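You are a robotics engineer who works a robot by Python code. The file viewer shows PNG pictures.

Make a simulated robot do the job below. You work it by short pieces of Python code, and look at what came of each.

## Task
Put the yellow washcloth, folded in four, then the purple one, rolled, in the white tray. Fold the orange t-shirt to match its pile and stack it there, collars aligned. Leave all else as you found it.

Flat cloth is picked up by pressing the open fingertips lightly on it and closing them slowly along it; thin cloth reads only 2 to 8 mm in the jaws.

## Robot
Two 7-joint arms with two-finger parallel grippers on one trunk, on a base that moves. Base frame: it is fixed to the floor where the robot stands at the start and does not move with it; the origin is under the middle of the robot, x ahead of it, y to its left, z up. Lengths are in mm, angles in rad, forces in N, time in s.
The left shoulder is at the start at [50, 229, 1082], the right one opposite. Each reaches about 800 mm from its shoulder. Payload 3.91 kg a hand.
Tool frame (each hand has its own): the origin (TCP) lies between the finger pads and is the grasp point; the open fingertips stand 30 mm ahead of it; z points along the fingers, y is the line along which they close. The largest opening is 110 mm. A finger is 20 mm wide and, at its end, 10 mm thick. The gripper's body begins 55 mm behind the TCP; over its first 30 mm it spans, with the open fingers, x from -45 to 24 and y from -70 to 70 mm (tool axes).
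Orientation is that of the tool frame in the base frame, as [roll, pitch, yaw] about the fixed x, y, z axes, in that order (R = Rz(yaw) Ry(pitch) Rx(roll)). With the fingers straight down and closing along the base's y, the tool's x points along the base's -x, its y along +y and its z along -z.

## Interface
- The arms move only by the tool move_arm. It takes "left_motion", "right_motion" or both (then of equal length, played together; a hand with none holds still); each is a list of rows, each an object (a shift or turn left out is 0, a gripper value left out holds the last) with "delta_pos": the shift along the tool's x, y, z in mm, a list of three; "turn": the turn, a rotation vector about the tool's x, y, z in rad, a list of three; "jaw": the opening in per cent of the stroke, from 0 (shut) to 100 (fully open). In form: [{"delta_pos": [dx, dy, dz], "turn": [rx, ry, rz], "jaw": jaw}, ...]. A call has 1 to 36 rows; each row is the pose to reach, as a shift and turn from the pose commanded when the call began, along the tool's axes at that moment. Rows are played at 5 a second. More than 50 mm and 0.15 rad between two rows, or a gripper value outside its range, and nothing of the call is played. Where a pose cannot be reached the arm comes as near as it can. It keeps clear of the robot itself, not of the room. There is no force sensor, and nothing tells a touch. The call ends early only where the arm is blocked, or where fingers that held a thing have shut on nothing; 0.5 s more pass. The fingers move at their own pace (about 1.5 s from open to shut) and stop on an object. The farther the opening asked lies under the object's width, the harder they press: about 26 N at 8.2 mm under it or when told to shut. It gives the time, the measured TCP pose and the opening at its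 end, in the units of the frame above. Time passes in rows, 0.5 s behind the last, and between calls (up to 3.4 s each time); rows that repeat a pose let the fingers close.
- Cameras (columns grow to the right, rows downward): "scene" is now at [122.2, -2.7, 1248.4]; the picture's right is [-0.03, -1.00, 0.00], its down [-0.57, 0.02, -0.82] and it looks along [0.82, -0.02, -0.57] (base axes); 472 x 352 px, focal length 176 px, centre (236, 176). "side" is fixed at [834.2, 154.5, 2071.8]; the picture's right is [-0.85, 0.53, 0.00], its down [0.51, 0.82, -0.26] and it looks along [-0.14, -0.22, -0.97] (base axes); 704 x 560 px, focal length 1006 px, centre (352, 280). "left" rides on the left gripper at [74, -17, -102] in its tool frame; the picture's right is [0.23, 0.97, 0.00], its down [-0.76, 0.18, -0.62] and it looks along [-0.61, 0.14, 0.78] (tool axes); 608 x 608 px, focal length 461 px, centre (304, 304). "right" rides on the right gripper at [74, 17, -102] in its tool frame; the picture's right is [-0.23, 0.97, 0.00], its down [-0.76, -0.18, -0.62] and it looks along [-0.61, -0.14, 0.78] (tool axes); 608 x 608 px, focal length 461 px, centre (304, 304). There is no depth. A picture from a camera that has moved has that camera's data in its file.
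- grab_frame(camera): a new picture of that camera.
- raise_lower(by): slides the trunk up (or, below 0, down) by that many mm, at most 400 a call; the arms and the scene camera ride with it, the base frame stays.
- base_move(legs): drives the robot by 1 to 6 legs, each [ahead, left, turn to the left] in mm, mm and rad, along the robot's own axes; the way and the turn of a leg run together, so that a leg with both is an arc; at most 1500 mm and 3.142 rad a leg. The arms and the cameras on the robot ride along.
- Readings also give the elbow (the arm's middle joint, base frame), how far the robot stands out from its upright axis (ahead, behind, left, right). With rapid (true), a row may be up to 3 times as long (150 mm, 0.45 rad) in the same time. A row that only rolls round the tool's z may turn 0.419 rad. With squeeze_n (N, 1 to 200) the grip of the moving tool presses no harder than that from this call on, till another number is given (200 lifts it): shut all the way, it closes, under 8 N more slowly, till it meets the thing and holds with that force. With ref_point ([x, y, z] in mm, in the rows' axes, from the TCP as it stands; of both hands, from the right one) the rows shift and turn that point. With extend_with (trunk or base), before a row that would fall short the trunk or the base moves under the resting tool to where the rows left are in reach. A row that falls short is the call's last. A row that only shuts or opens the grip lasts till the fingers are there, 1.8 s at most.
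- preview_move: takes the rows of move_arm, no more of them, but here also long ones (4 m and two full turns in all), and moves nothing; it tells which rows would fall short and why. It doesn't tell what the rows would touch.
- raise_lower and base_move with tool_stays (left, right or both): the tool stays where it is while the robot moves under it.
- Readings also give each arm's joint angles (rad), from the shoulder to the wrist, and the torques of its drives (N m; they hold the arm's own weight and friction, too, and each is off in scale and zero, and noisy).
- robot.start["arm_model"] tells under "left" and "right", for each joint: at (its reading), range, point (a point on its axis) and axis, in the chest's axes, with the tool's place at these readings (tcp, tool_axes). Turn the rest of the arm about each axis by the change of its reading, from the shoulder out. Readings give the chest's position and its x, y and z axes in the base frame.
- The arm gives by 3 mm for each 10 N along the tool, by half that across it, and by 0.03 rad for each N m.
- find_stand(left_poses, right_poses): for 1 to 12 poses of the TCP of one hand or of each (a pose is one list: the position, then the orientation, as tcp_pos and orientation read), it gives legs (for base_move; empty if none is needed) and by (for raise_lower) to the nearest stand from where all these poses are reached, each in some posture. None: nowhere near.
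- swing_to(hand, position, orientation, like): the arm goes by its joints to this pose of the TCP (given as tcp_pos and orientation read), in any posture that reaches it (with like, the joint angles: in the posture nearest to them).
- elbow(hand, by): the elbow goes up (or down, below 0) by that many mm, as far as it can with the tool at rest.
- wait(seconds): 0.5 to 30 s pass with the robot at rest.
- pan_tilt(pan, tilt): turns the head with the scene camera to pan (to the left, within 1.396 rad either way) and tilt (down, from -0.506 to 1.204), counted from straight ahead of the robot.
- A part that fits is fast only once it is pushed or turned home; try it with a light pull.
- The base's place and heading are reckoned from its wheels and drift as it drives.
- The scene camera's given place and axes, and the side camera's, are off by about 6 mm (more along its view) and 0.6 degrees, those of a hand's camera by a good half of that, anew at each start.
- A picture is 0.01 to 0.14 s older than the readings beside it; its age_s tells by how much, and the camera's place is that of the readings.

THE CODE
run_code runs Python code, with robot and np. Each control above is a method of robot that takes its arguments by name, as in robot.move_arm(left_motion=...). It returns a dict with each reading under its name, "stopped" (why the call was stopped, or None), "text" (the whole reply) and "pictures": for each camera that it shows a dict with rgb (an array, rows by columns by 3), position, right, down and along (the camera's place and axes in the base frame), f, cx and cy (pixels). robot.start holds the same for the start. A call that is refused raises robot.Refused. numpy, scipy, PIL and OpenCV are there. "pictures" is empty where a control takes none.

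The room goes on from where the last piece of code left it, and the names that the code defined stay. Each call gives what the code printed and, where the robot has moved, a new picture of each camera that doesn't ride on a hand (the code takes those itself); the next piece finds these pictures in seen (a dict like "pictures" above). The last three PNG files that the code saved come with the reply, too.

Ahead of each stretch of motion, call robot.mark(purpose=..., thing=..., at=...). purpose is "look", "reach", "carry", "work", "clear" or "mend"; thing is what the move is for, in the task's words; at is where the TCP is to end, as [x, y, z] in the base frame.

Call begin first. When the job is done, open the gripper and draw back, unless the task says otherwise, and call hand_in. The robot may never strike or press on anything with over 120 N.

Request:
begin()

```text
The code runs in /workdir/runs/start0.
time: 0.0
left_tcp_pos: [397.5, 128.6, 1068.2]
left_orientation: [-3.138, 0.009, -3.138]
left_opening: 110.0
left_joint angles: [2.066, 0.649, -1.599, 1.843, -1.122, 1.716, -1.915]
left_joint torques: [12.33, -0.46, 4.77, -2.83, 0.01, -0.1, -0.09]
left_elbow: [278.0, 401.3, 1203.9]
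right_tcp_pos: [377.7, -180.4, 1004.8]
right_orientation: [3.135, 0.007, -3.135]
right_opening: 110.0
right_joint angles: [1.911, 0.869, -1.58, 2.058, -1.26, 1.679, -1.941]
right_joint torques: [10.53, -1.39, 5.72, -1.87, 0.08, 0.05, 0.01]
right_elbow: [253.1, -452.8, 1153.2]
trunk travel left (down, up): [-302.0, 201.0]
robot x, y, heading: [-2.1, 3.3, -0.002]
stands out: [440.0, 300.0, 460.0, 510.0]
chest position: [0.0, -0.2, 1081.6]
chest axes: [[1.0, 0.0, 0.0], [0.0, 1.0, 0.0], [0.0, 0.0, 1.0]]
head pan, tilt: [-0.03, 0.611]
at 0 s; pictures: scene, side
```

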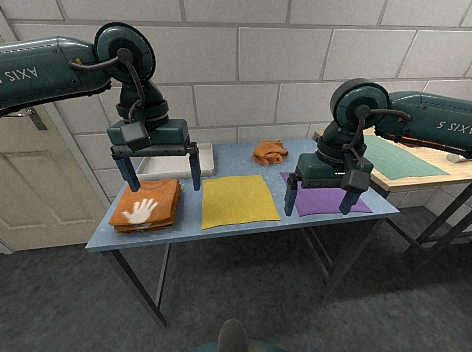

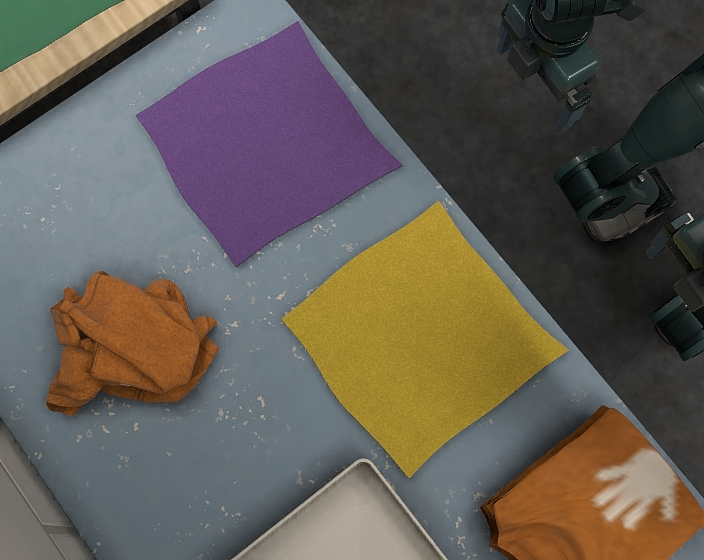

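```python
import numpy as np, cv2
from PIL import Image
print(robot.start.keys())
print(robot.start['arm_model'])
def save(name, rgb, s=1):
    im=Image.fromarray(rgb)
    if s!=1: im=im.resize((int(im.width*s),int(im.height*s)),Image.LANCZOS)
    im.save(name)
P={}
for c in ['scene','side','left','right']:
    r=robot.grab_frame(camera=c)
    P[c]=r['pictures'][c]
    print(c,{k:v for k,v in P[c].items() if k!='rgb'})
save('scene.png',P['scene']['rgb'],3)
save('left.png',P['left']['rgb'],1.5)
save('right.png',P['right']['rgb'],1.5)
import os; print(os.getcwd())
```

```text
dict_keys(['stopped', 'text', 'time', 'left_tcp_pos', 'left_orientation', 'left_opening', 'left_joint angles', 'left_joint torques', 'left_elbow', 'right_tcp_pos', 'right_orientation', 'right_opening', 'right_joint angles', 'right_joint torques', 'right_elbow', 'trunk travel left (down, up)', 'robot x, y, heading', 'stands out', 'chest position', 'chest axes', 'head pan, tilt', 'pictures', 'arm_model'])
{'left': {'at': [2.06664, 0.64996, -1.59959, 1.84359, -1.12242, 1.71548, -1.91532], 'range': [[-1.15192, 2.96706], [-0.40143, 2.56563], [-2.56563, 2.56563], [0.03491, 2.51327], [-2.86234, 2.86234], [-2.00713, 2.00713], [-3.00197, 3.00197]], 'point': [[50.0, 164.6, 0.0], [50.0, 229.0, 0.0], [115.1, 285.3, 35.2], [278.0, 400.7, 122.7], [326.7, 318.8, 145.9], [395.5, 129.2, 176.6], [396.0, 129.0, 121.6]], 'axis': [[0.0, -1.0, 0.0], [-0.4758, 0.0, 0.8795], [-0.7002, -0.6051, -0.3788], [0.4603, 0.0229, -0.8875], [-0.3368, 0.9294, -0.1508], [0.9397, 0.3418, 0.0078], [-0.0096, 0.0036, 0.9999]], 'slides': [False, False, False, False, False, False, False], 'tcp': [397.3, 128.5, -13.4], 'tool_axes': [[-0.9999, -0.0043, -0.0096], [-0.0043, 1.0, -0.0037], [0.0096, -0.0036, -0.9999]]}, 'right': {'at': [1.91166, 0.86865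, -1.57935, 2.05844, -1.26013, 1.67918, -1.94081], 'range': [[-1.15192, 2.96706], [-0.40143, 2.56563], [-2.56563, 2.56563], [0.03491, 2.51327], [-2.86234, 2.86234], [-2.00713, 2.00713], [-3.00197, 3.00197]], 'point': [[50.0, -164.6, 0.0], [50.0, -229.0, 0.0], [106.6, -300.0, 20.1], [253.2, -452.7, 71.9], [304.6, -371.1, 89.3], [376.6, -181.7, 113.2], [376.9, -181.3, 58.2]], 'axis': [[0.0, -1.0, 0.0], [0.3343, 0.0, -0.9425], [0.6087, -0.7634, 0.2159], [-0.3281, 0.0055, 0.9446], [0.353, 0.9283, 0.1172], [-0.9346, 0.3558, -0.003], [0.0061, 0.0074, -1.0]], 'slides': [False, False, False, False, False, False, False], 'tcp': [377.7, -180.3, -76.8], 'tool_axes': [[-1.0, -0.0062, -0.0061], [-0.0063, 1.0, 0.0074], [0.0061, 0.0074, -1.0]]}}
scene {'position': array([ 122.2,   -2.7, 1248.4]), 'right': array([-0.0293, -0.9996,  0.    ]), 'down': array([-0.5729,  0.0168, -0.8195]), 'along': array([ 0.8191, -0.024 , -0.5731]), 'f': 176.3, 'cx': 236.0, 'cy': 176.0, 'age_s': 0.037}
side {'position': array([ 834.2,  154.5, 2071.8]), 'right': array([-0.8502,  0.5265,  0.    ]), 'down': array([ 0.5088,  0.8215, -0.2574]), 'along': array([-0.1355, -0.2188, -0.9663]), 'f': 1005.7, 'cx': 352.0, 'cy': 280.0, 'age_s': 0.024}
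left {'position': array([ 323. ,  111.6, 1169.2]), 'right': array([-0.2307,  0.973 , -0.0048]), 'down': array([0.7549, 0.1821, 0.63  ]), 'along': array([ 0.6139,  0.1417, -0.7765]), 'f': 460.9, 'cx': 304.0, 'cy': 304.0, 'age_s': 0.039}
right {'position': array([ 302.7, -164. , 1106.2]), 'right': array([0.2217, 0.9751, 0.0096]), 'down': array([ 0.7587, -0.1787,  0.6264]), 'along': array([ 0.6125, -0.1316, -0.7795]), 'f': 460.9, 'cx': 304.0, 'cy': 304.0, 'age_s': 0.021}
/workdir/runs/start0
at 0 s; pictures: scene.png, left.png, right.png
```

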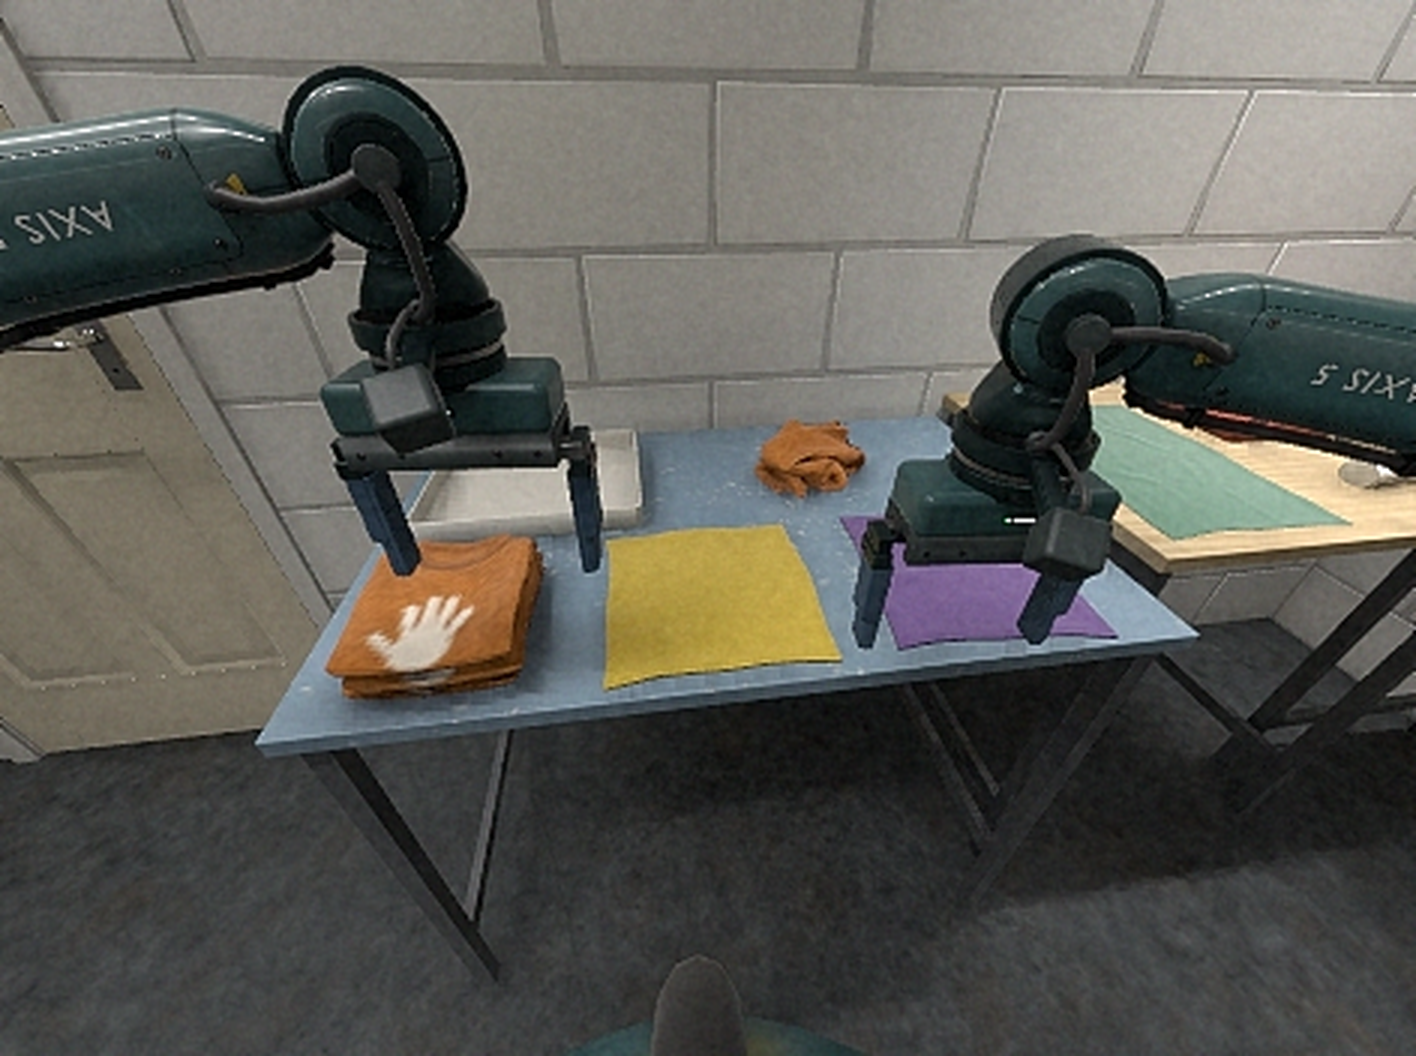

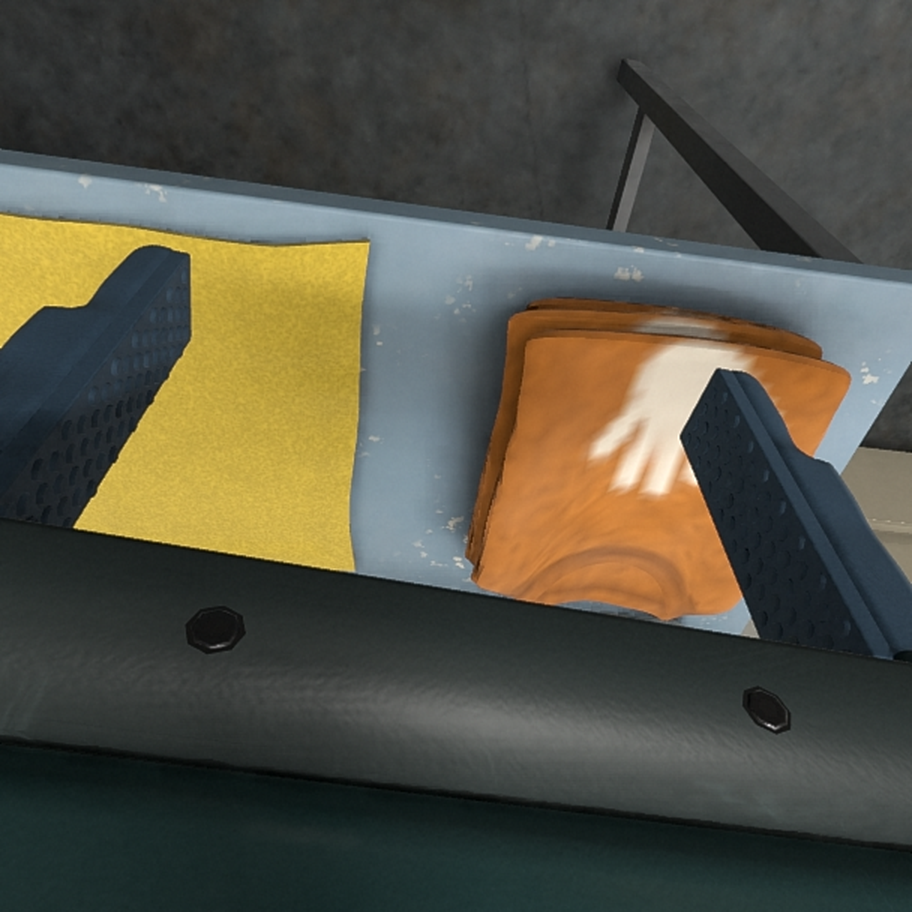

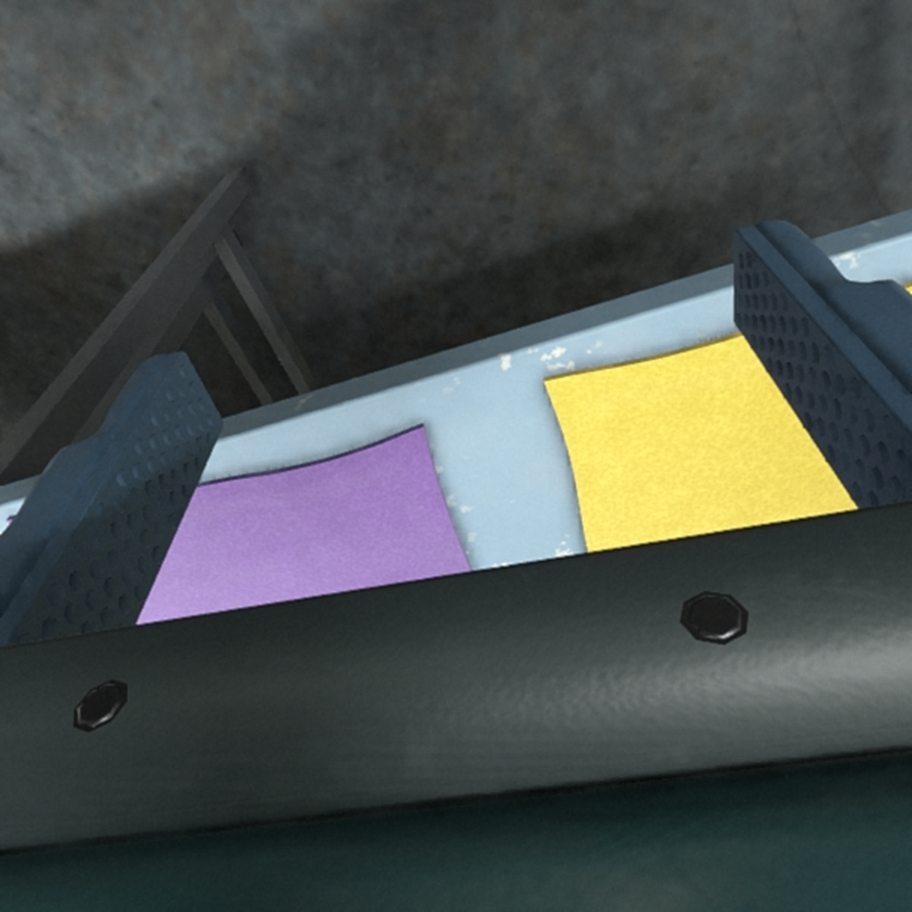

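```python
from scipy.spatial.transform import Rotation as Rot
def ray(p,u,v):
    d=p['along']+p['right']*(u-p['cx'])/p['f']+p['down']*(v-p['cy'])/p['f']
    return np.array(p['position'],float), d/np.linalg.norm(d)
def onz(p,u,v,z):
    o,d=ray(p,u,v); return o+d*(z-o[2])/d[2]
def proj(p,X):
    X=np.asarray(X,float)-p['position']
    a=X@p['along']
    return np.stack([p['cx']+p['f']*(X@p['right'])/a, p['cy']+p['f']*(X@p['down'])/a],-1)
def tri(obs):
    A=np.zeros((3,3));b=np.zeros(3)
    for p,u,v in obs:
        o,d=ray(p,u,v);M=np.eye(3)-np.outer(d,d);A+=M;b+=M@o
    X=np.linalg.solve(A,b)
    return X,[np.round(proj(p,X)-[u,v],1) for p,u,v in obs]
np.set_printoptions(precision=1,suppress=True,linewidth=150)
S,L,R_,C=P['side'],P['left'],P['right'],P['scene']
print('Y near-left',tri([(S,568,351),(L,369/1.5,240/1.5),(C,605/3,688/3)]))
print('Y near-right',tri([(S,441,201),(R_,544/1.5,379/1.5),(C,841/3,660/3)]))
print('P near-left',tri([(S,402,165),(R_,424/1.5,425/1.5),(C,897/3,648/3)]))
print('Y far-left',tri([(S,410,478),(C,608/3,541/3)]))
print('Y far-right',tri([(S,282,319),(C,781/3,525/3)]))
print('P far-left',tri([(S,236,266),(C,840/3,517/3)]))
print('P near-right',tri([(S,299,21),(C,1117/3,636/3)]))
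save('side.png',S['rgb'],2)
```

```text
Y near-left (array([472.9,  94.2, 807.5]), [array([-0.2,  1.1]), array([-3.9, -2.6]), array([-0.8, -0.2])])
Y near-right (array([ 499.7, -159.1,  808.1]), [array([0.9, 1.7]), array([0.9, 1.4]), array([1. , 0.3])])
P near-left (array([ 516.2, -227.4,  805.9]), [array([1.6, 3.5]), array([-0.1,  2.4]), array([1.6, 0.3])])
Y far-left (array([729.1, 121.2, 804.2]), [array([-0.,  0.]), array([-0.,  0.])])
Y far-right (array([ 760.9, -132.3,  805.3]), [array([1.2, 2.2]), array([ 0.7, -0.1])])
P far-left (array([ 776.2, -223.7,  807.7]), [array([1.1, 2.6]), array([ 0.8, -0.2])])
P near-right (array([ 526.1, -482. ,  808.7]), [array([0.5, 4.6]), array([ 2.3, -0.1])])
at 0 s; pictures: side.png
```

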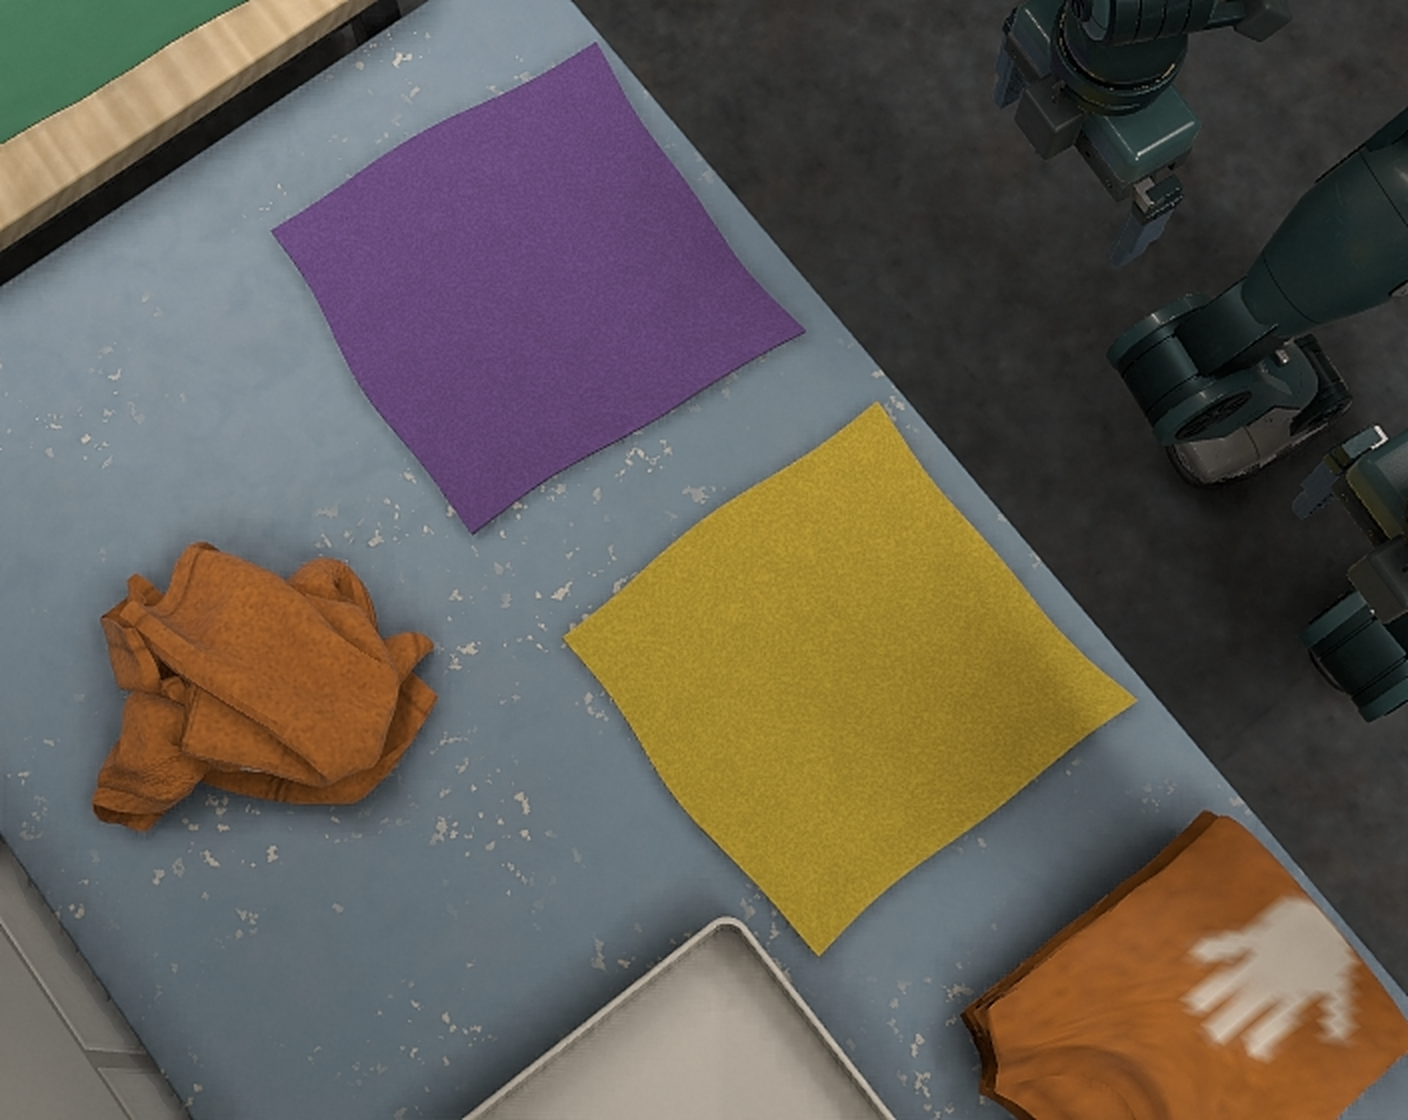

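```python
ZT=804.
def ortho(p,z=ZT,x0=380,x1=1220,y0=-650,y1=600,s=1.0,grid=True):
    # image: up=+x, left=+y
    H=int((x1-x0)*s);W=int((y1-y0)*s)
    xs=x1-(np.arange(H)+.5)/s; ys=y1-(np.arange(W)+.5)/s
    X,Y=np.meshgrid(xs,ys,indexing='ij')
    pts=np.stack([X,Y,np.full_like(X,z)],-1)
    uv=proj(p,pts).astype(np.float32)
    im=cv2.remap(np.ascontiguousarray(p['rgb']),uv[...,0]-.5,uv[...,1]-.5,cv2.INTER_CUBIC)
    if grid:
        ov=im.copy()
        st=100 if s<1.6 else 50
        for x in range(int(np.ceil(x0/st))*st,int(x1)+1,st):
            r=int((x1-x)*s);cv2.line(ov,(0,r),(W,r),(255,255,255),1)
        for y in range(int(np.ceil(y0/st))*st,int(y1)+1,st):
            c=int((y1-y)*s);cv2.line(ov,(c,0),(c,H),(255,255,255),1)
        im=cv2.addWeighted(ov,.3,im,.7,0)
        for x in range(int(np.ceil(x0/st))*st,int(x1)+1,st):
            r=int((x1-x)*s);cv2.putText(im,str(x),(2,r-2),0,.45,(255,255,0),1)
        for y in range(int(np.ceil(y0/st))*st,int(y1)+1,st):
            c=int((y1-y)*s);cv2.putText(im,str(y),(c+2,12),0,.45,(255,255,0),1)
    return im
save('o_side.png',ortho(S))
save('o_scene.png',ortho(C))
save('o_left.png',ortho(L,z=850,x0=400,x1=800,y0=100,y1=500,s=2))
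```

```text
at 0 s; pictures: o_side.png, o_scene.png, o_left.png
```

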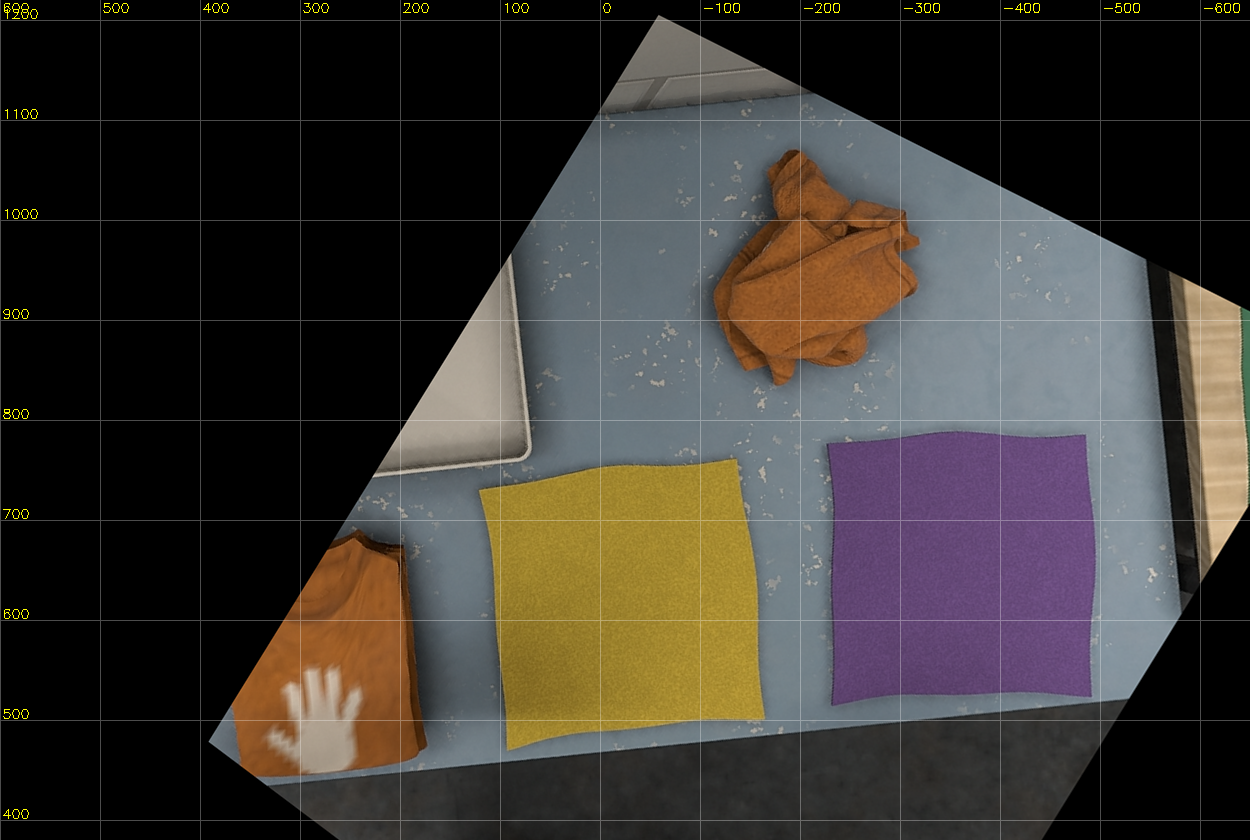

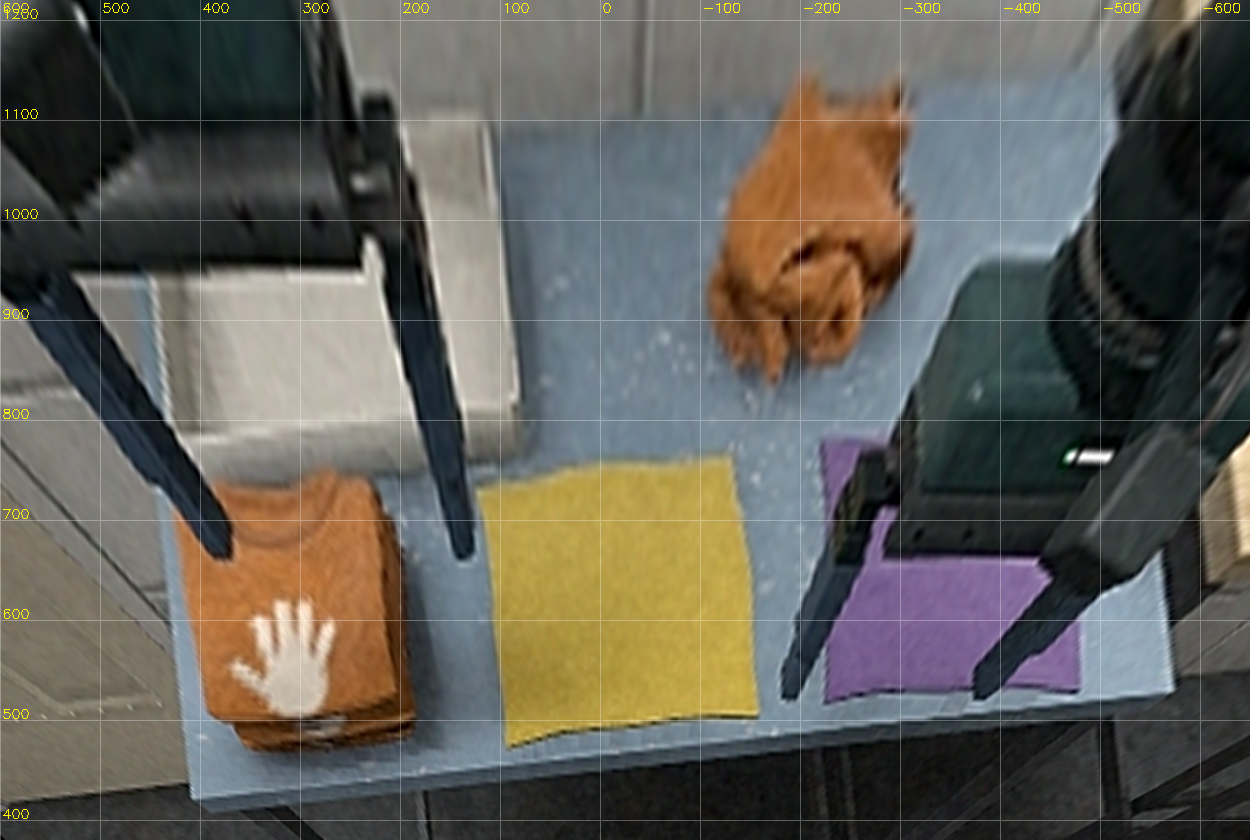

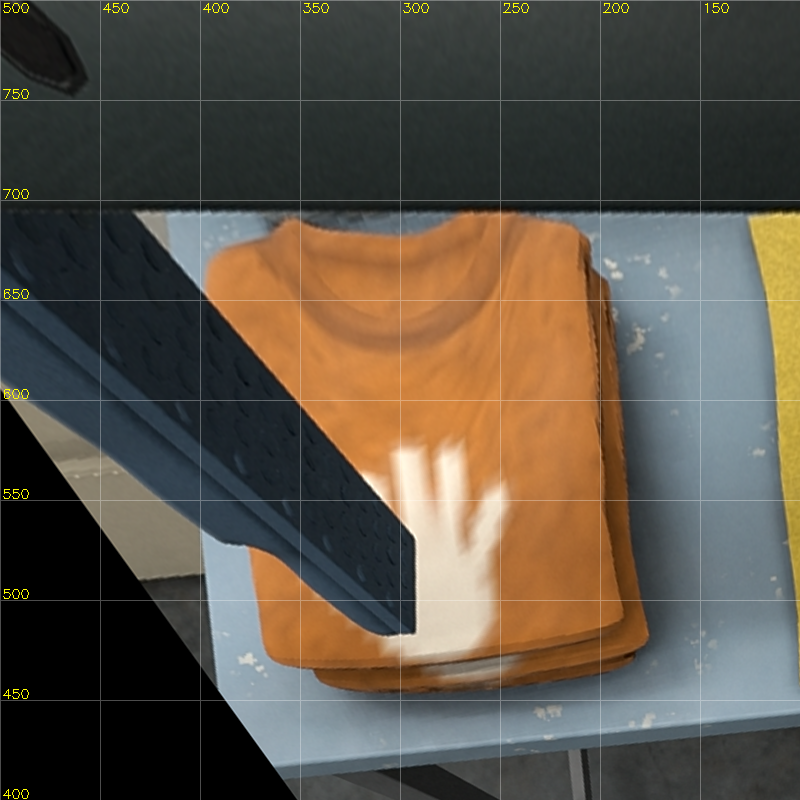

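```python
import time
def avg(cam,n=6):
    ps=[robot.grab_frame(camera=cam)['pictures'][cam] for i in range(n)]
    p=dict(ps[-1]); p['rgb']=np.mean([q['rgb'].astype(float) for q in ps],0).round().astype(np.uint8); return p
C=avg('scene'); S=avg('side'); S0=S; C0=C
def crop(p,u0,v0,u1,v1,s):
    return cv2.resize(np.ascontiguousarray(p['rgb'][v0:v1,u0:u1]),None,fx=s,fy=s,interpolation=cv2.INTER_CUBIC)
save('a.png',crop(C,90,130,230,250,8))
save('b.png',crop(S,30,250,240,430,5))
save('c.png',crop(S,330,390,704,560,3))
for i in range(4):
    r=robot.grab_frame(camera='scene'); print({k:v for k,v in r.items() if 'torq' in k or k=='time'})
print(r['text'])
```

```text
{}
{}
{}
{}
taken
at 0 s; pictures: a.png, b.png, c.png
```

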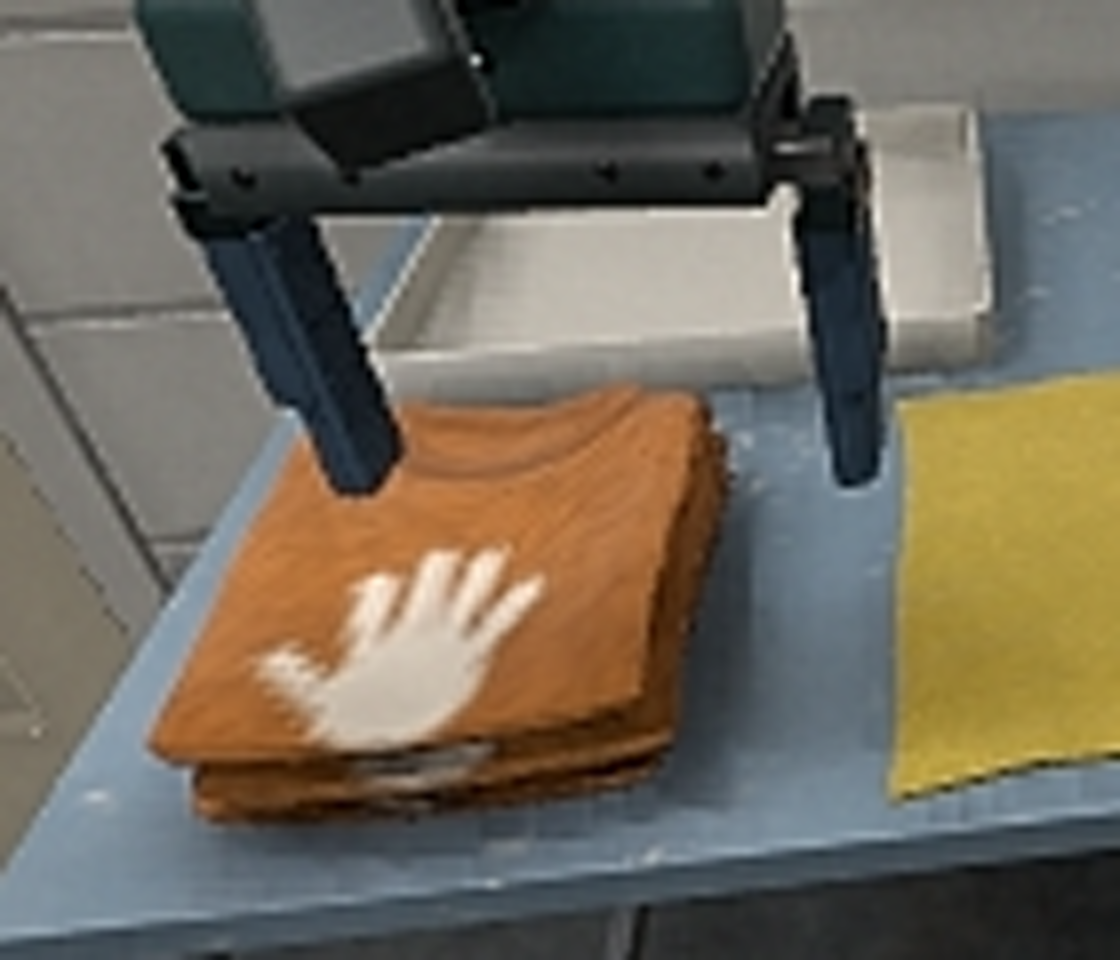

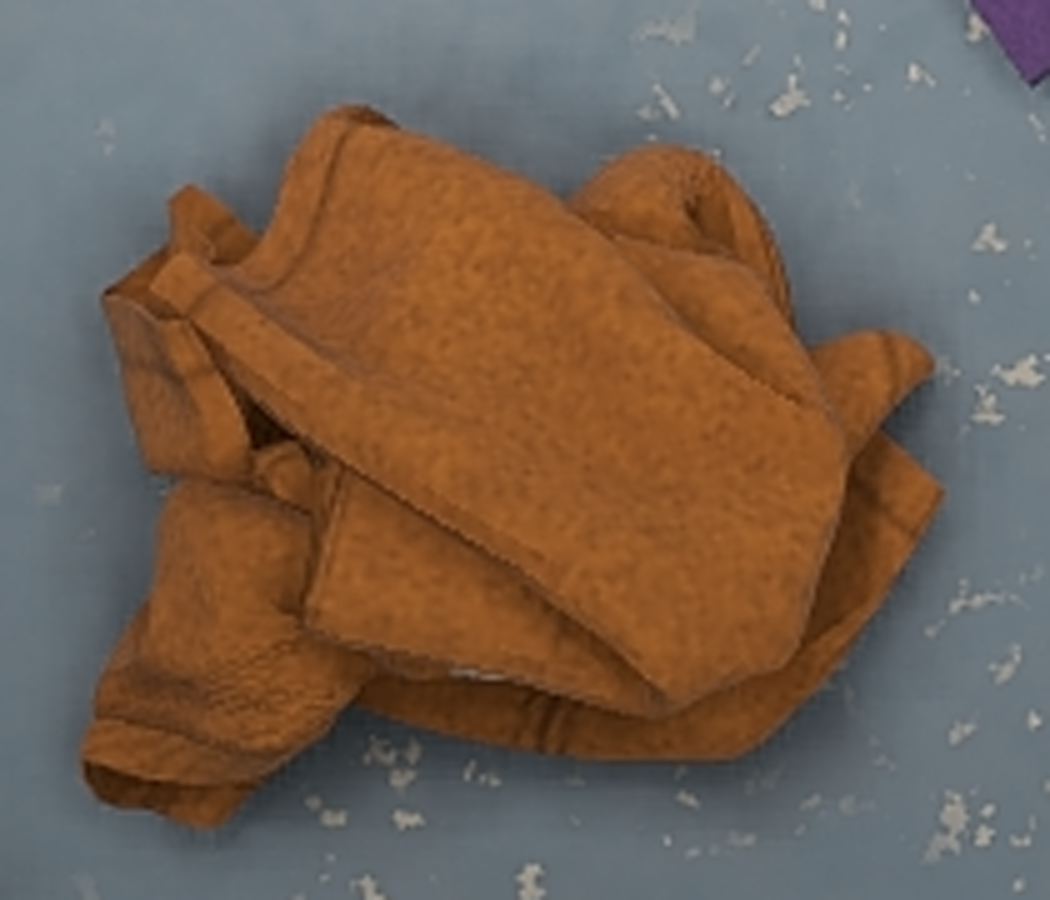

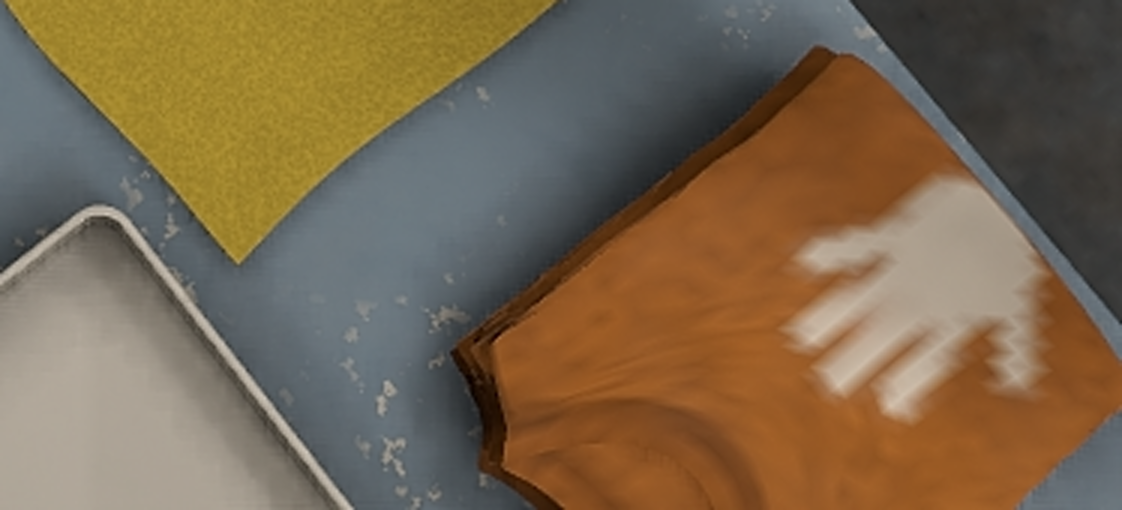

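```python
X,e=tri([(S,363.3,458.8),(C,213.5,169.6)]);print('tray NR rim',X,e)
zr=X[2]
for n,(a,b) in dict(NL=(368,352),FR=(974,108),Lmid=(443,215)).items(): print(n,onz(C,90+a/8,130+b/8,zr))
print('pile top NR',tri([(S,330+840/3,390+57/3),(L,526/1.5,339/1.5),(C,90+642/8,130+695/8)]))
print('pile top FR',tri([(S,330+495/3,390+342/3),(L,477/1.5,581/1.5),(C,90+700/8,130+402/8)]))
print('pile top NL',tri([(L,850/1.5,376/1.5),(C,90+149/8,130+746/8)]))
print('finger',tri([(S,330+897/3,390+416/3),(C,90+440/8,130+550/8)]))
print('shirt tip',tri([(S,30+930/5,250+365/5),(C,802/3,497/3)]))
for z in (846,):
  print([onz(L,a/1.5,b/1.5,z) for a,b in [(526,339),(850,376),(477,581),(735,608)]])
```

```text
tray NR rim [767.1  74.3 833.3] [array([0.9, 1.1]), array([ 0.4, -0.1])]
NL [742.3 396.9 833.3]
FR [1035.7  105.9  833.3]
Lmid [890.6 415.7 833.3]
pile top NR (array([484.2, 182. , 855.6]), [array([-0. ,  1.3]), array([-3.7, -4.4]), array([-0.8, -0.8])])
pile top FR (array([664.8, 202.8, 858.8]), [array([0.9, 1.7]), array([-2.7, -4.7]), array([-0.4, -1.1])])
pile top NL (array([472.6, 361.3, 845.7]), [array([-7., -2.]), array([-2.2, -0.4])])
finger (array([553.7, 293.8, 861.1]), [array([-10.7,  -6.7]), array([-4.8,  0.6])])
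shirt tip (array([ 835.9, -174.4,  806.5]), [array([0.4, 0.8]), array([ 0.2, -0. ])])
[array([492.3, 188.2, 846. ]), array([472.8, 367.7, 846. ]), array([685.5, 211.2, 846. ]), array([669.9, 401.7, 846. ])]
at 0 s; pictures: none, as the robot has not moved
```

```python
A0=0.099; O=np.array([468.,0,0]); U=np.array([np.cos(A0),np.sin(A0),0]); V=np.array([-np.sin(A0),np.cos(A0),0]); Z=np.array([0,0,1.])
def T(u,v,z=0): return O+U*u+V*v+Z*z
def toT(p): p=np.asarray(p,float); return np.array([(p-O)@U,(p-O)@V,p[2]])
RD=Rot.from_matrix(np.diag([-1.,1,-1]))
def ori(yaw=0,fwd=0,left=0):
    # degrees, table frame. yaw about vertical; fwd>0: fingers point ahead; left>0: fingers point to the left
    return Rot.from_rotvec(-V*np.radians(fwd))*Rot.from_rotvec(U*np.radians(left))*Rot.from_euler('z',A0+np.radians(yaw))*RD
def tcp_of(tip,R): return np.asarray(tip,float)-R.apply([0,0,30.])
def pose6(tip,R): return list(map(float,tcp_of(tip,R)))+list(map(float,R.as_euler('xyz')))
CMD={}; LAST=[robot.start]
def sync(r,hands=('left','right')):
    for h in hands:
        j=CMD[h][2] if h in CMD else r[h+'_opening']
        CMD[h]=[np.array(r[h+'_tcp_pos'],float),Rot.from_euler('xyz',r[h+'_orientation']),j]
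sync(robot.start)
def tip(h): return CMD[h][0]+CMD[h][1].apply([0,0,30.])
def mtip(h,r=None):
    r=r or LAST[0]; return np.array(r[h+'_tcp_pos'])+Rot.from_euler('xyz',r[h+'_orientation']).apply([0,0,30.])
def rep(r):
    LAST[0]=r
    print('t',r['time'],'stopped',r['stopped'],'base',r['robot x, y, heading'],'chest z',r['chest position'][2])
    for h in ('left','right'):
        print(' ',h,'tip(T)',toT(mtip(h,r)),'err',mtip(h,r)-tip(h),'open',r[h+'_opening'],'q',r[h+'_joint angles'],'tq',r[h+'_joint torques'])
from scipy.interpolate import PchipInterpolator
from scipy.spatial.transform import Slerp
def path(h,wps,start=None):
    # wps: (n_rows, tip, R, jaw_mm); None keeps the last. Smooth through the points. returns list of (tip,R,jaw)
    s=start or (tip(h),CMD[h][1],CMD[h][2])
    ts=[0];ps=[s[0]];Rs=[s[1]];js=[s[2]]
    for w in wps:
        n,p,R,j=(list(w)+[None]*3)[:4]
        ts.append(ts[-1]+n);ps.append(ps[-1] if p is None else np.asarray(p,float));Rs.append(Rs[-1] if R is None else R);js.append(js[-1] if j is None else j)
    t=np.arange(1,ts[-1]+1)
    pt=np.array([toT(p) for p in ps])
    Pp=[T(*q) for q in PchipInterpolator(ts,pt)(t)]
    Rr=Slerp(ts,Rot.concatenate(Rs))(t); J=np.interp(t,ts,js)
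    return [(Pp[i],Rr[i],J[i]) for i in range(len(t))]
def rows(h,pl):
    p0,R0,j0=CMD[h]; out=[]
    for p,R,j in pl:
        out.append(dict(delta_pos=[float(x) for x in R0.inv().apply(tcp_of(p,R)-p0)],turn=[float(x) for x in (R0.inv()*R).as_rotvec()],jaw=float(np.clip(j/1.1,0,100))))
    return out
def steps(h,pl):
    p0,R0,_=CMD[h];m=0;a=0
    for p,R,j in pl:
        q=tcp_of(p,R);m=max(m,np.linalg.norm(q-p0));a=max(a,(R0.inv()*R).magnitude());p0,R0=q,R
    return round(m,1),round(a,3)
def play(left=None,right=None,preview=False,quiet=False,**kw):
    d={h:p for h,p in (('left',left),('right',right)) if p is not None}
    n=max(len(p) for p in d.values())
    for h in d: d[h]=d[h]+[d[h][-1]]*(n-len(d[h]))
    if preview:
        print({h:steps(h,p) for h,p in d.items()},n)
        k=max(1,int(np.ceil(n/36)))
        r=robot.preview_move(**{h+'_motion':rows(h,p[::-1][::k][::-1]) for h,p in d.items()});print(r['text']);return r
    for i in range(0,n,36):
        r=robot.move_arm(**{h+'_motion':rows(h,p[i:i+36]) for h,p in d.items()},**kw)
        for h,p in d.items():
            q=p[i:i+36][-1];CMD[h]=[tcp_of(q[0],q[1]),q[1],q[2]]
        if r['stopped']:
            print(r['text']);rep(r);sync(r,d.keys());return r
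    LAST[0]=r
    if not quiet: rep(r)
    return r
def mark(purpose,thing,tp,R=None):
    at=np.asarray(tp,float)+(Z*30 if R is None else -R.apply([0,0,30.]))
    robot.mark(purpose=purpose,thing=thing,at=[float(round(x,1)) for x in at])
def base_to(u,v,head=A0,**kw):
    x,y,h=LAST[0]['robot x, y, heading'];d=T(u,v)[:2]-[x,y]
    a=d@[np.cos(h),np.sin(h)];l=d@[-np.sin(h),np.cos(h)];dt=head-h
    if abs(dt)>1e-3:   # the way and the turn run together
        M=np.array([[np.sin(dt),-(1-np.cos(dt))],[1-np.cos(dt),np.sin(dt)]])/dt; a,l=np.linalg.solve(M,[a,l])
    r=robot.base_move(legs=[[float(a),float(l),float(dt)]],**kw);sync(r);rep(r);print(' stand(T)',toT(list(r['robot x, y, heading'][:2])+[0]),r['stands out']);return r
# own arm model, for planning only
AM=robot.start['arm_model']
def fk(h,q):
    m=AM[h];Rm=np.eye(3);t=np.zeros(3);pts=[];axs=[]
    for i in range(7):
        a=np.array(m['axis'][i]);p=np.array(m['point'][i]);pts.append(Rm@p+t);axs.append(Rm@a)
        Ri=Rot.from_rotvec(a/np.linalg.norm(a)*(q[i]-m['at'][i])).as_matrix()
        t=Rm@(p-Ri@p)+t;Rm=Rm@Ri
    return Rm@np.array(m['tcp'])+t,Rm@np.array(m['tool_axes']).T,np.array(pts),np.array(axs)
from scipy.optimize import least_squares
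def ik(h,tp,R,stand,cz=1082,q0=None,head=A0):
    Rb=Rot.from_euler('z',head);p=Rb.inv().apply(tcp_of(tp,R)-T(stand[0],stand[1],cz));Rt=(Rb.inv()*R).as_matrix()
    rg=np.array(AM[h]['range']);q0=np.array(q0 if q0 is not None else AM[h]['at'])
    q0=np.clip(q0,rg[:,0]+.051,rg[:,1]-.051)
    def f(q):
        a,b,_,_=fk(h,q);return np.r_[a-p,200*Rot.from_matrix(b@Rt.T).as_rotvec(),1.0*(q-q0)]
    s=least_squares(f,q0,bounds=(rg[:,0]+.05,rg[:,1]-.05));return s.x,np.linalg.norm(s.fun[:6])
def chk(h,lst,stand,cz=1082,q0=None):
    q=q0
    for tp,R in lst:
        q,e=ik(h,tp,R,stand,cz,q);print(h,toT(tp),'err %.1f'%e,np.array2string(q,precision=2),'elbow z %.0f'%(fk(h,q)[2][3][2]+cz))
for n,(a,b) in dict(NL=(568,351),NR=(440,201),FL=(410,478),FR=(282,319)).items(): print(n,toT(onz(S,a,b,806)))
st=(-240,0)
chk('left',[(T(25,70,804),ori(90,0,-10)),(T(150,70,920),ori(90,0,-10)),(T(265,70,810),ori(90,-25,-10))],st)
chk('right',[(T(25,-142,804),ori(-90,0,10)),(T(150,-142,920),ori(-90,0,10)),(T(265,-142,810),ori(-90,-25,10))],st)
```

```text
NL [ 12.6  92.3 806. ]
NR [  15.6 -165.3  806. ]
FL [271.9  94.9 806. ]
FR [ 278.  -163.7  806. ]
left [ 25.  70. 804.] err 0.0 [ 1.4   0.67 -1.68  2.42 -1.85  1.36  0.19] elbow z 1038
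left [150.  70. 920.] err 0.0 [ 1.6   0.63 -1.42  1.99 -1.45  1.54 -0.2 ] elbow z 1093
left [265.  70. 810.] err 0.0 [ 1.39  0.23 -1.46  0.92 -1.34  1.73 -0.83] elbow z 1028
right [  25. -142.  804.] err 8.9 [ 1.49  0.97 -1.77  2.46 -1.77  1.28 -0.07] elbow z 1062
right [ 150. -142.  920.] err 0.0 [ 1.7   0.87 -1.54  2.06 -1.37  1.49 -0.37] elbow z 1111
right [ 265. -142.  810.] err 0.0 [ 1.44  0.41 -1.58  1.   -1.25  1.71 -0.92] elbow z 1043
at 0 s; pictures: none, as the robot has not moved
```

```python
mark('reach','yellow washcloth',T(25,70,804))
r=base_to(-235,0)
r=robot.raise_lower(by=90);sync(r);rep(r)
L=avg('left',2);R_=avg('right',2);C=avg('scene',4)
save('left.png',L['rgb'],1.3);save('right.png',R_['rgb'],1.3);save('scene.png',C['rgb'],2.5)
```

```text
t 2.0 stopped None base [234.5, -26.8, 0.103] chest z 1081.6
  left tip(T) [ 163.3  127.7 1038.1] err [0. 0. 0.] open 110.0 q [2.066, 0.649, -1.599, 1.843, -1.122, 1.716, -1.915] tq [12.63, -0.07, 4.86, -2.54, -0.01, -0.12, -0.1]
  right tip(T) [ 145.5 -180.8  974.7] err [0. 0. 0.] open 110.0 q [1.911, 0.869, -1.58, 2.058, -1.26, 1.679, -1.941] tq [10.81, -0.76, 5.8, -1.8, 0.0, 0.07, -0.08]
 stand(T) [-235.    -3.6    0. ] [440.0, 300.0, 460.0, 510.0]
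t 3.7 stopped None base [237.1, -32.1, 0.109] chest z 1172.6
  left tip(T) [ 163.8  127.8 1127.4] err [0. 0. 0.] open 110.0 q [2.063, 0.651, -1.6, 1.847, -1.126, 1.714, -1.915] tq [12.68, -0.58, 5.13, -3.04, 0.12, 0.01, -0.15]
  right tip(T) [ 146.3 -181.  1063.5] err [0. 0. 0.] open 110.0 q [1.909, 0.871, -1.583, 2.061, -1.264, 1.676, -1.941] tq [11.13, -1.37, 5.79, -2.04, 0.11, 0.14, 0.01]
at 4 s; pictures: scene, side, left.png, right.png, scene.png
```

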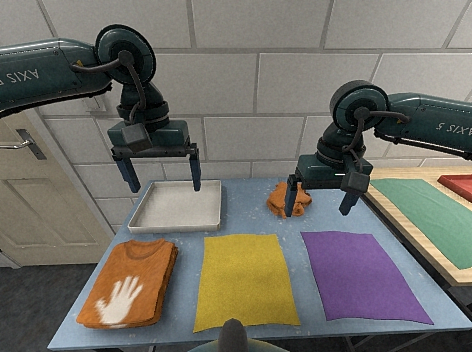

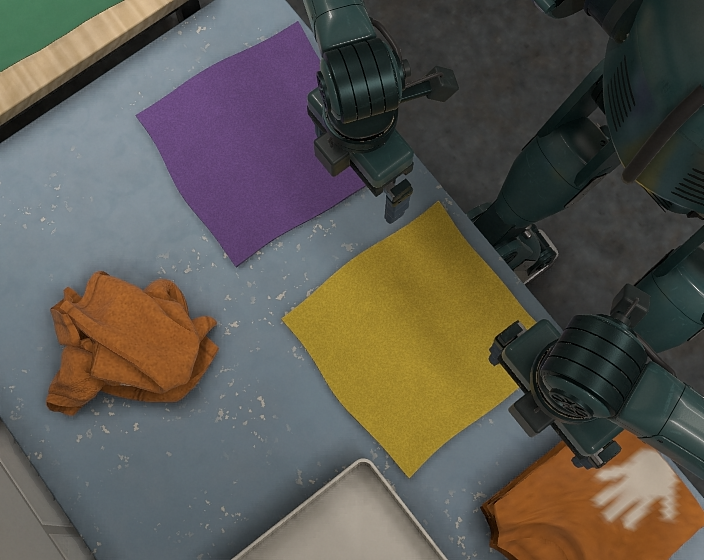

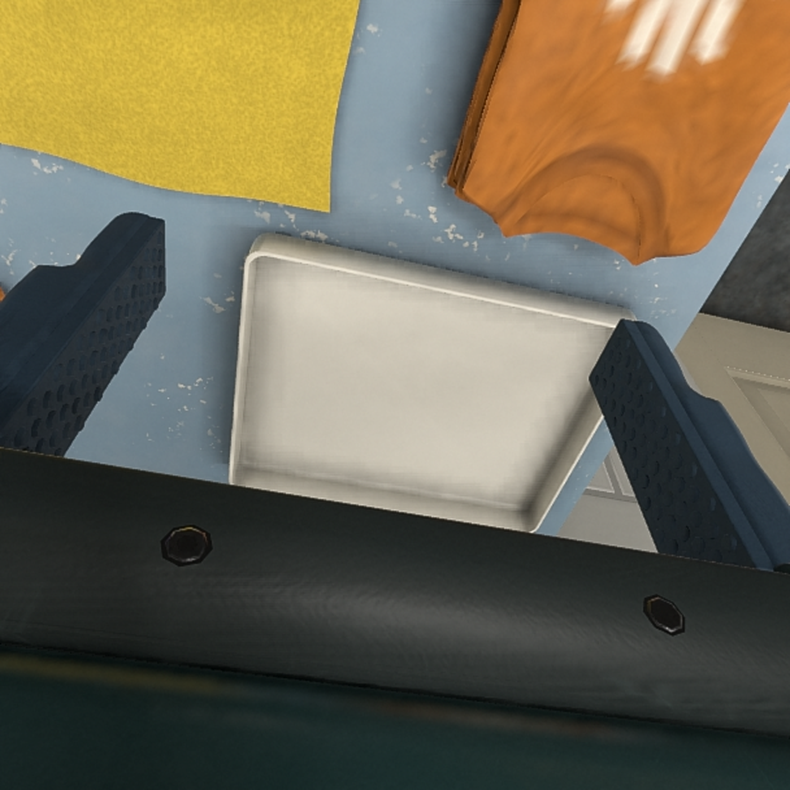

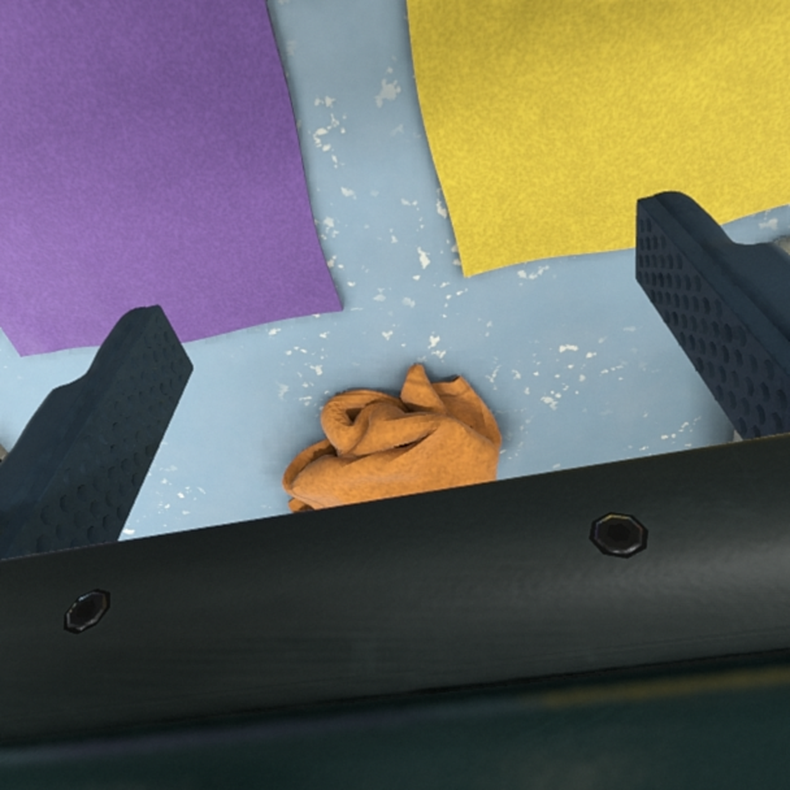

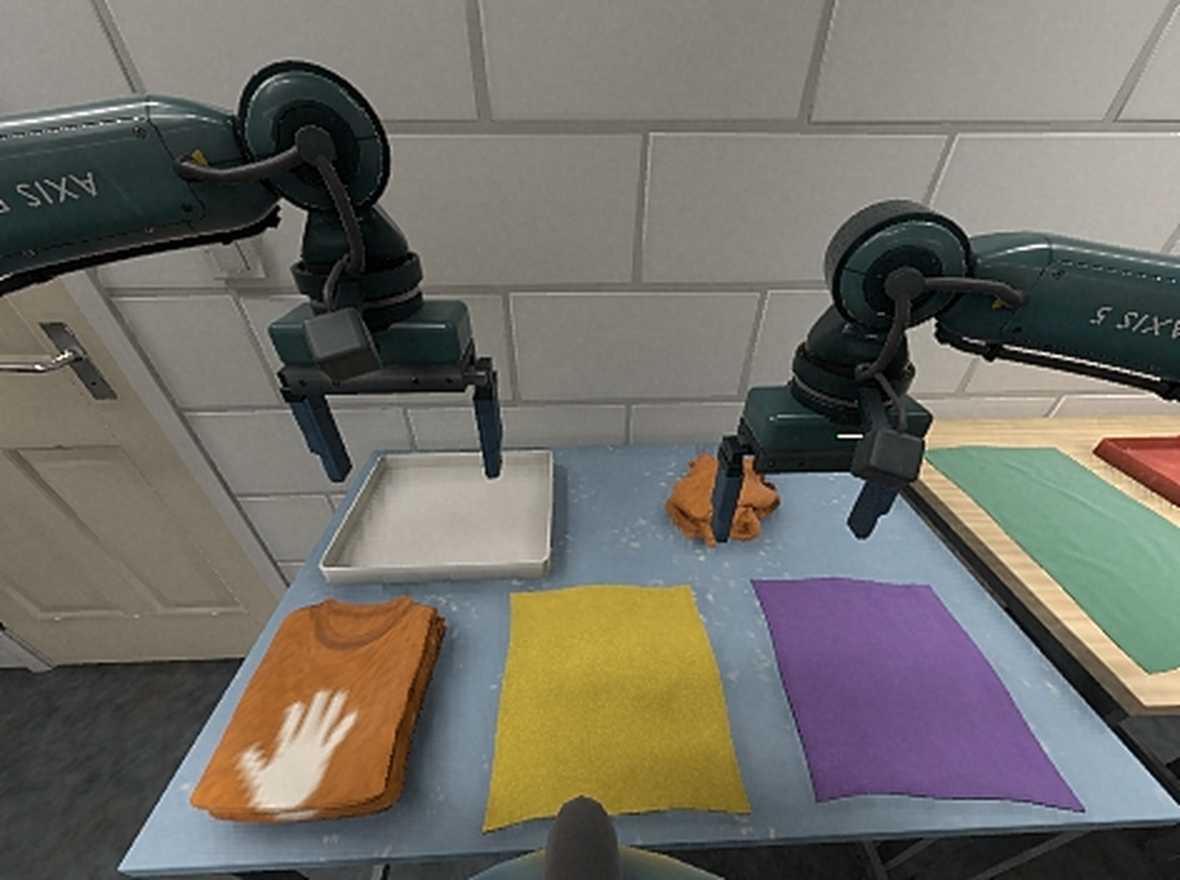

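```python
L1,R1,C1=L,R_,C
print('FL',toT(onz(L,329.5/1.3,212/1.3,806)),'FR',toT(onz(R_,466/1.3,277/1.3,806)),'P FL',toT(onz(R_,344/1.3,310/1.3,806)),toT(onz(S0,236,266,806)))
for n,(a,b) in dict(NL=(482,832),NR=(750,813),FL=(511,593),FR=(690,586)).items(): print(n,toT(onz(C,a/2.5,b/2.5,806)))
print('tray',[toT(onz(L,a/1.3,b/1.3,835)) for a,b in [(246,252),(634,324),(229,486),(535,534)]])
print('tray C',[toT(onz(C,a/2.5,b/2.5,835)) for a,b in [(550,562),(320,569),(552,452),(374,454)]])
RL=ori(90,0,-10);RR=ori(-90,0,10)
CMD['left'][2]=110;CMD['right'][2]=110
pl=path('left',[(8,T(60,85,960),ori(65,0,-7),60),(5,T(32,72,850),RL,30)])
pr=path('right',[(8,T(60,-155,930),ori(-65,0,7),60),(5,T(32,-143,850),RR,30)])
r=play(pl,pr,preview=True)
```

```text
FL [280.1 102.4 806. ] FR [ 281.6 -155.9  806. ] P FL [ 288.6 -248.8  806. ] [ 283.6 -257.4  806. ]
NL [ 18.3  92.2 806. ]
NR [  26.5 -161.3  806. ]
FL [277.5  97.5 806. ]
FR [ 283.4 -157.5  806. ]
tray [array([314.3,  46.3, 835. ]), array([302.1, 364.3, 835. ]), array([583.2,  51.5, 835. ]), array([580.2, 389.6, 835. ])]
tray C [array([307. ,  42.5, 835. ]), array([301.9, 365.5, 835. ]), array([571.4,  52.4, 835. ]), array([572.6, 391.9, 835. ])]
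{'left': (np.float64(27.2), 0.141), 'right': (np.float64(21.9), 0.144)} 13
every row is in reach
at 4 s; pictures: scene, side
```

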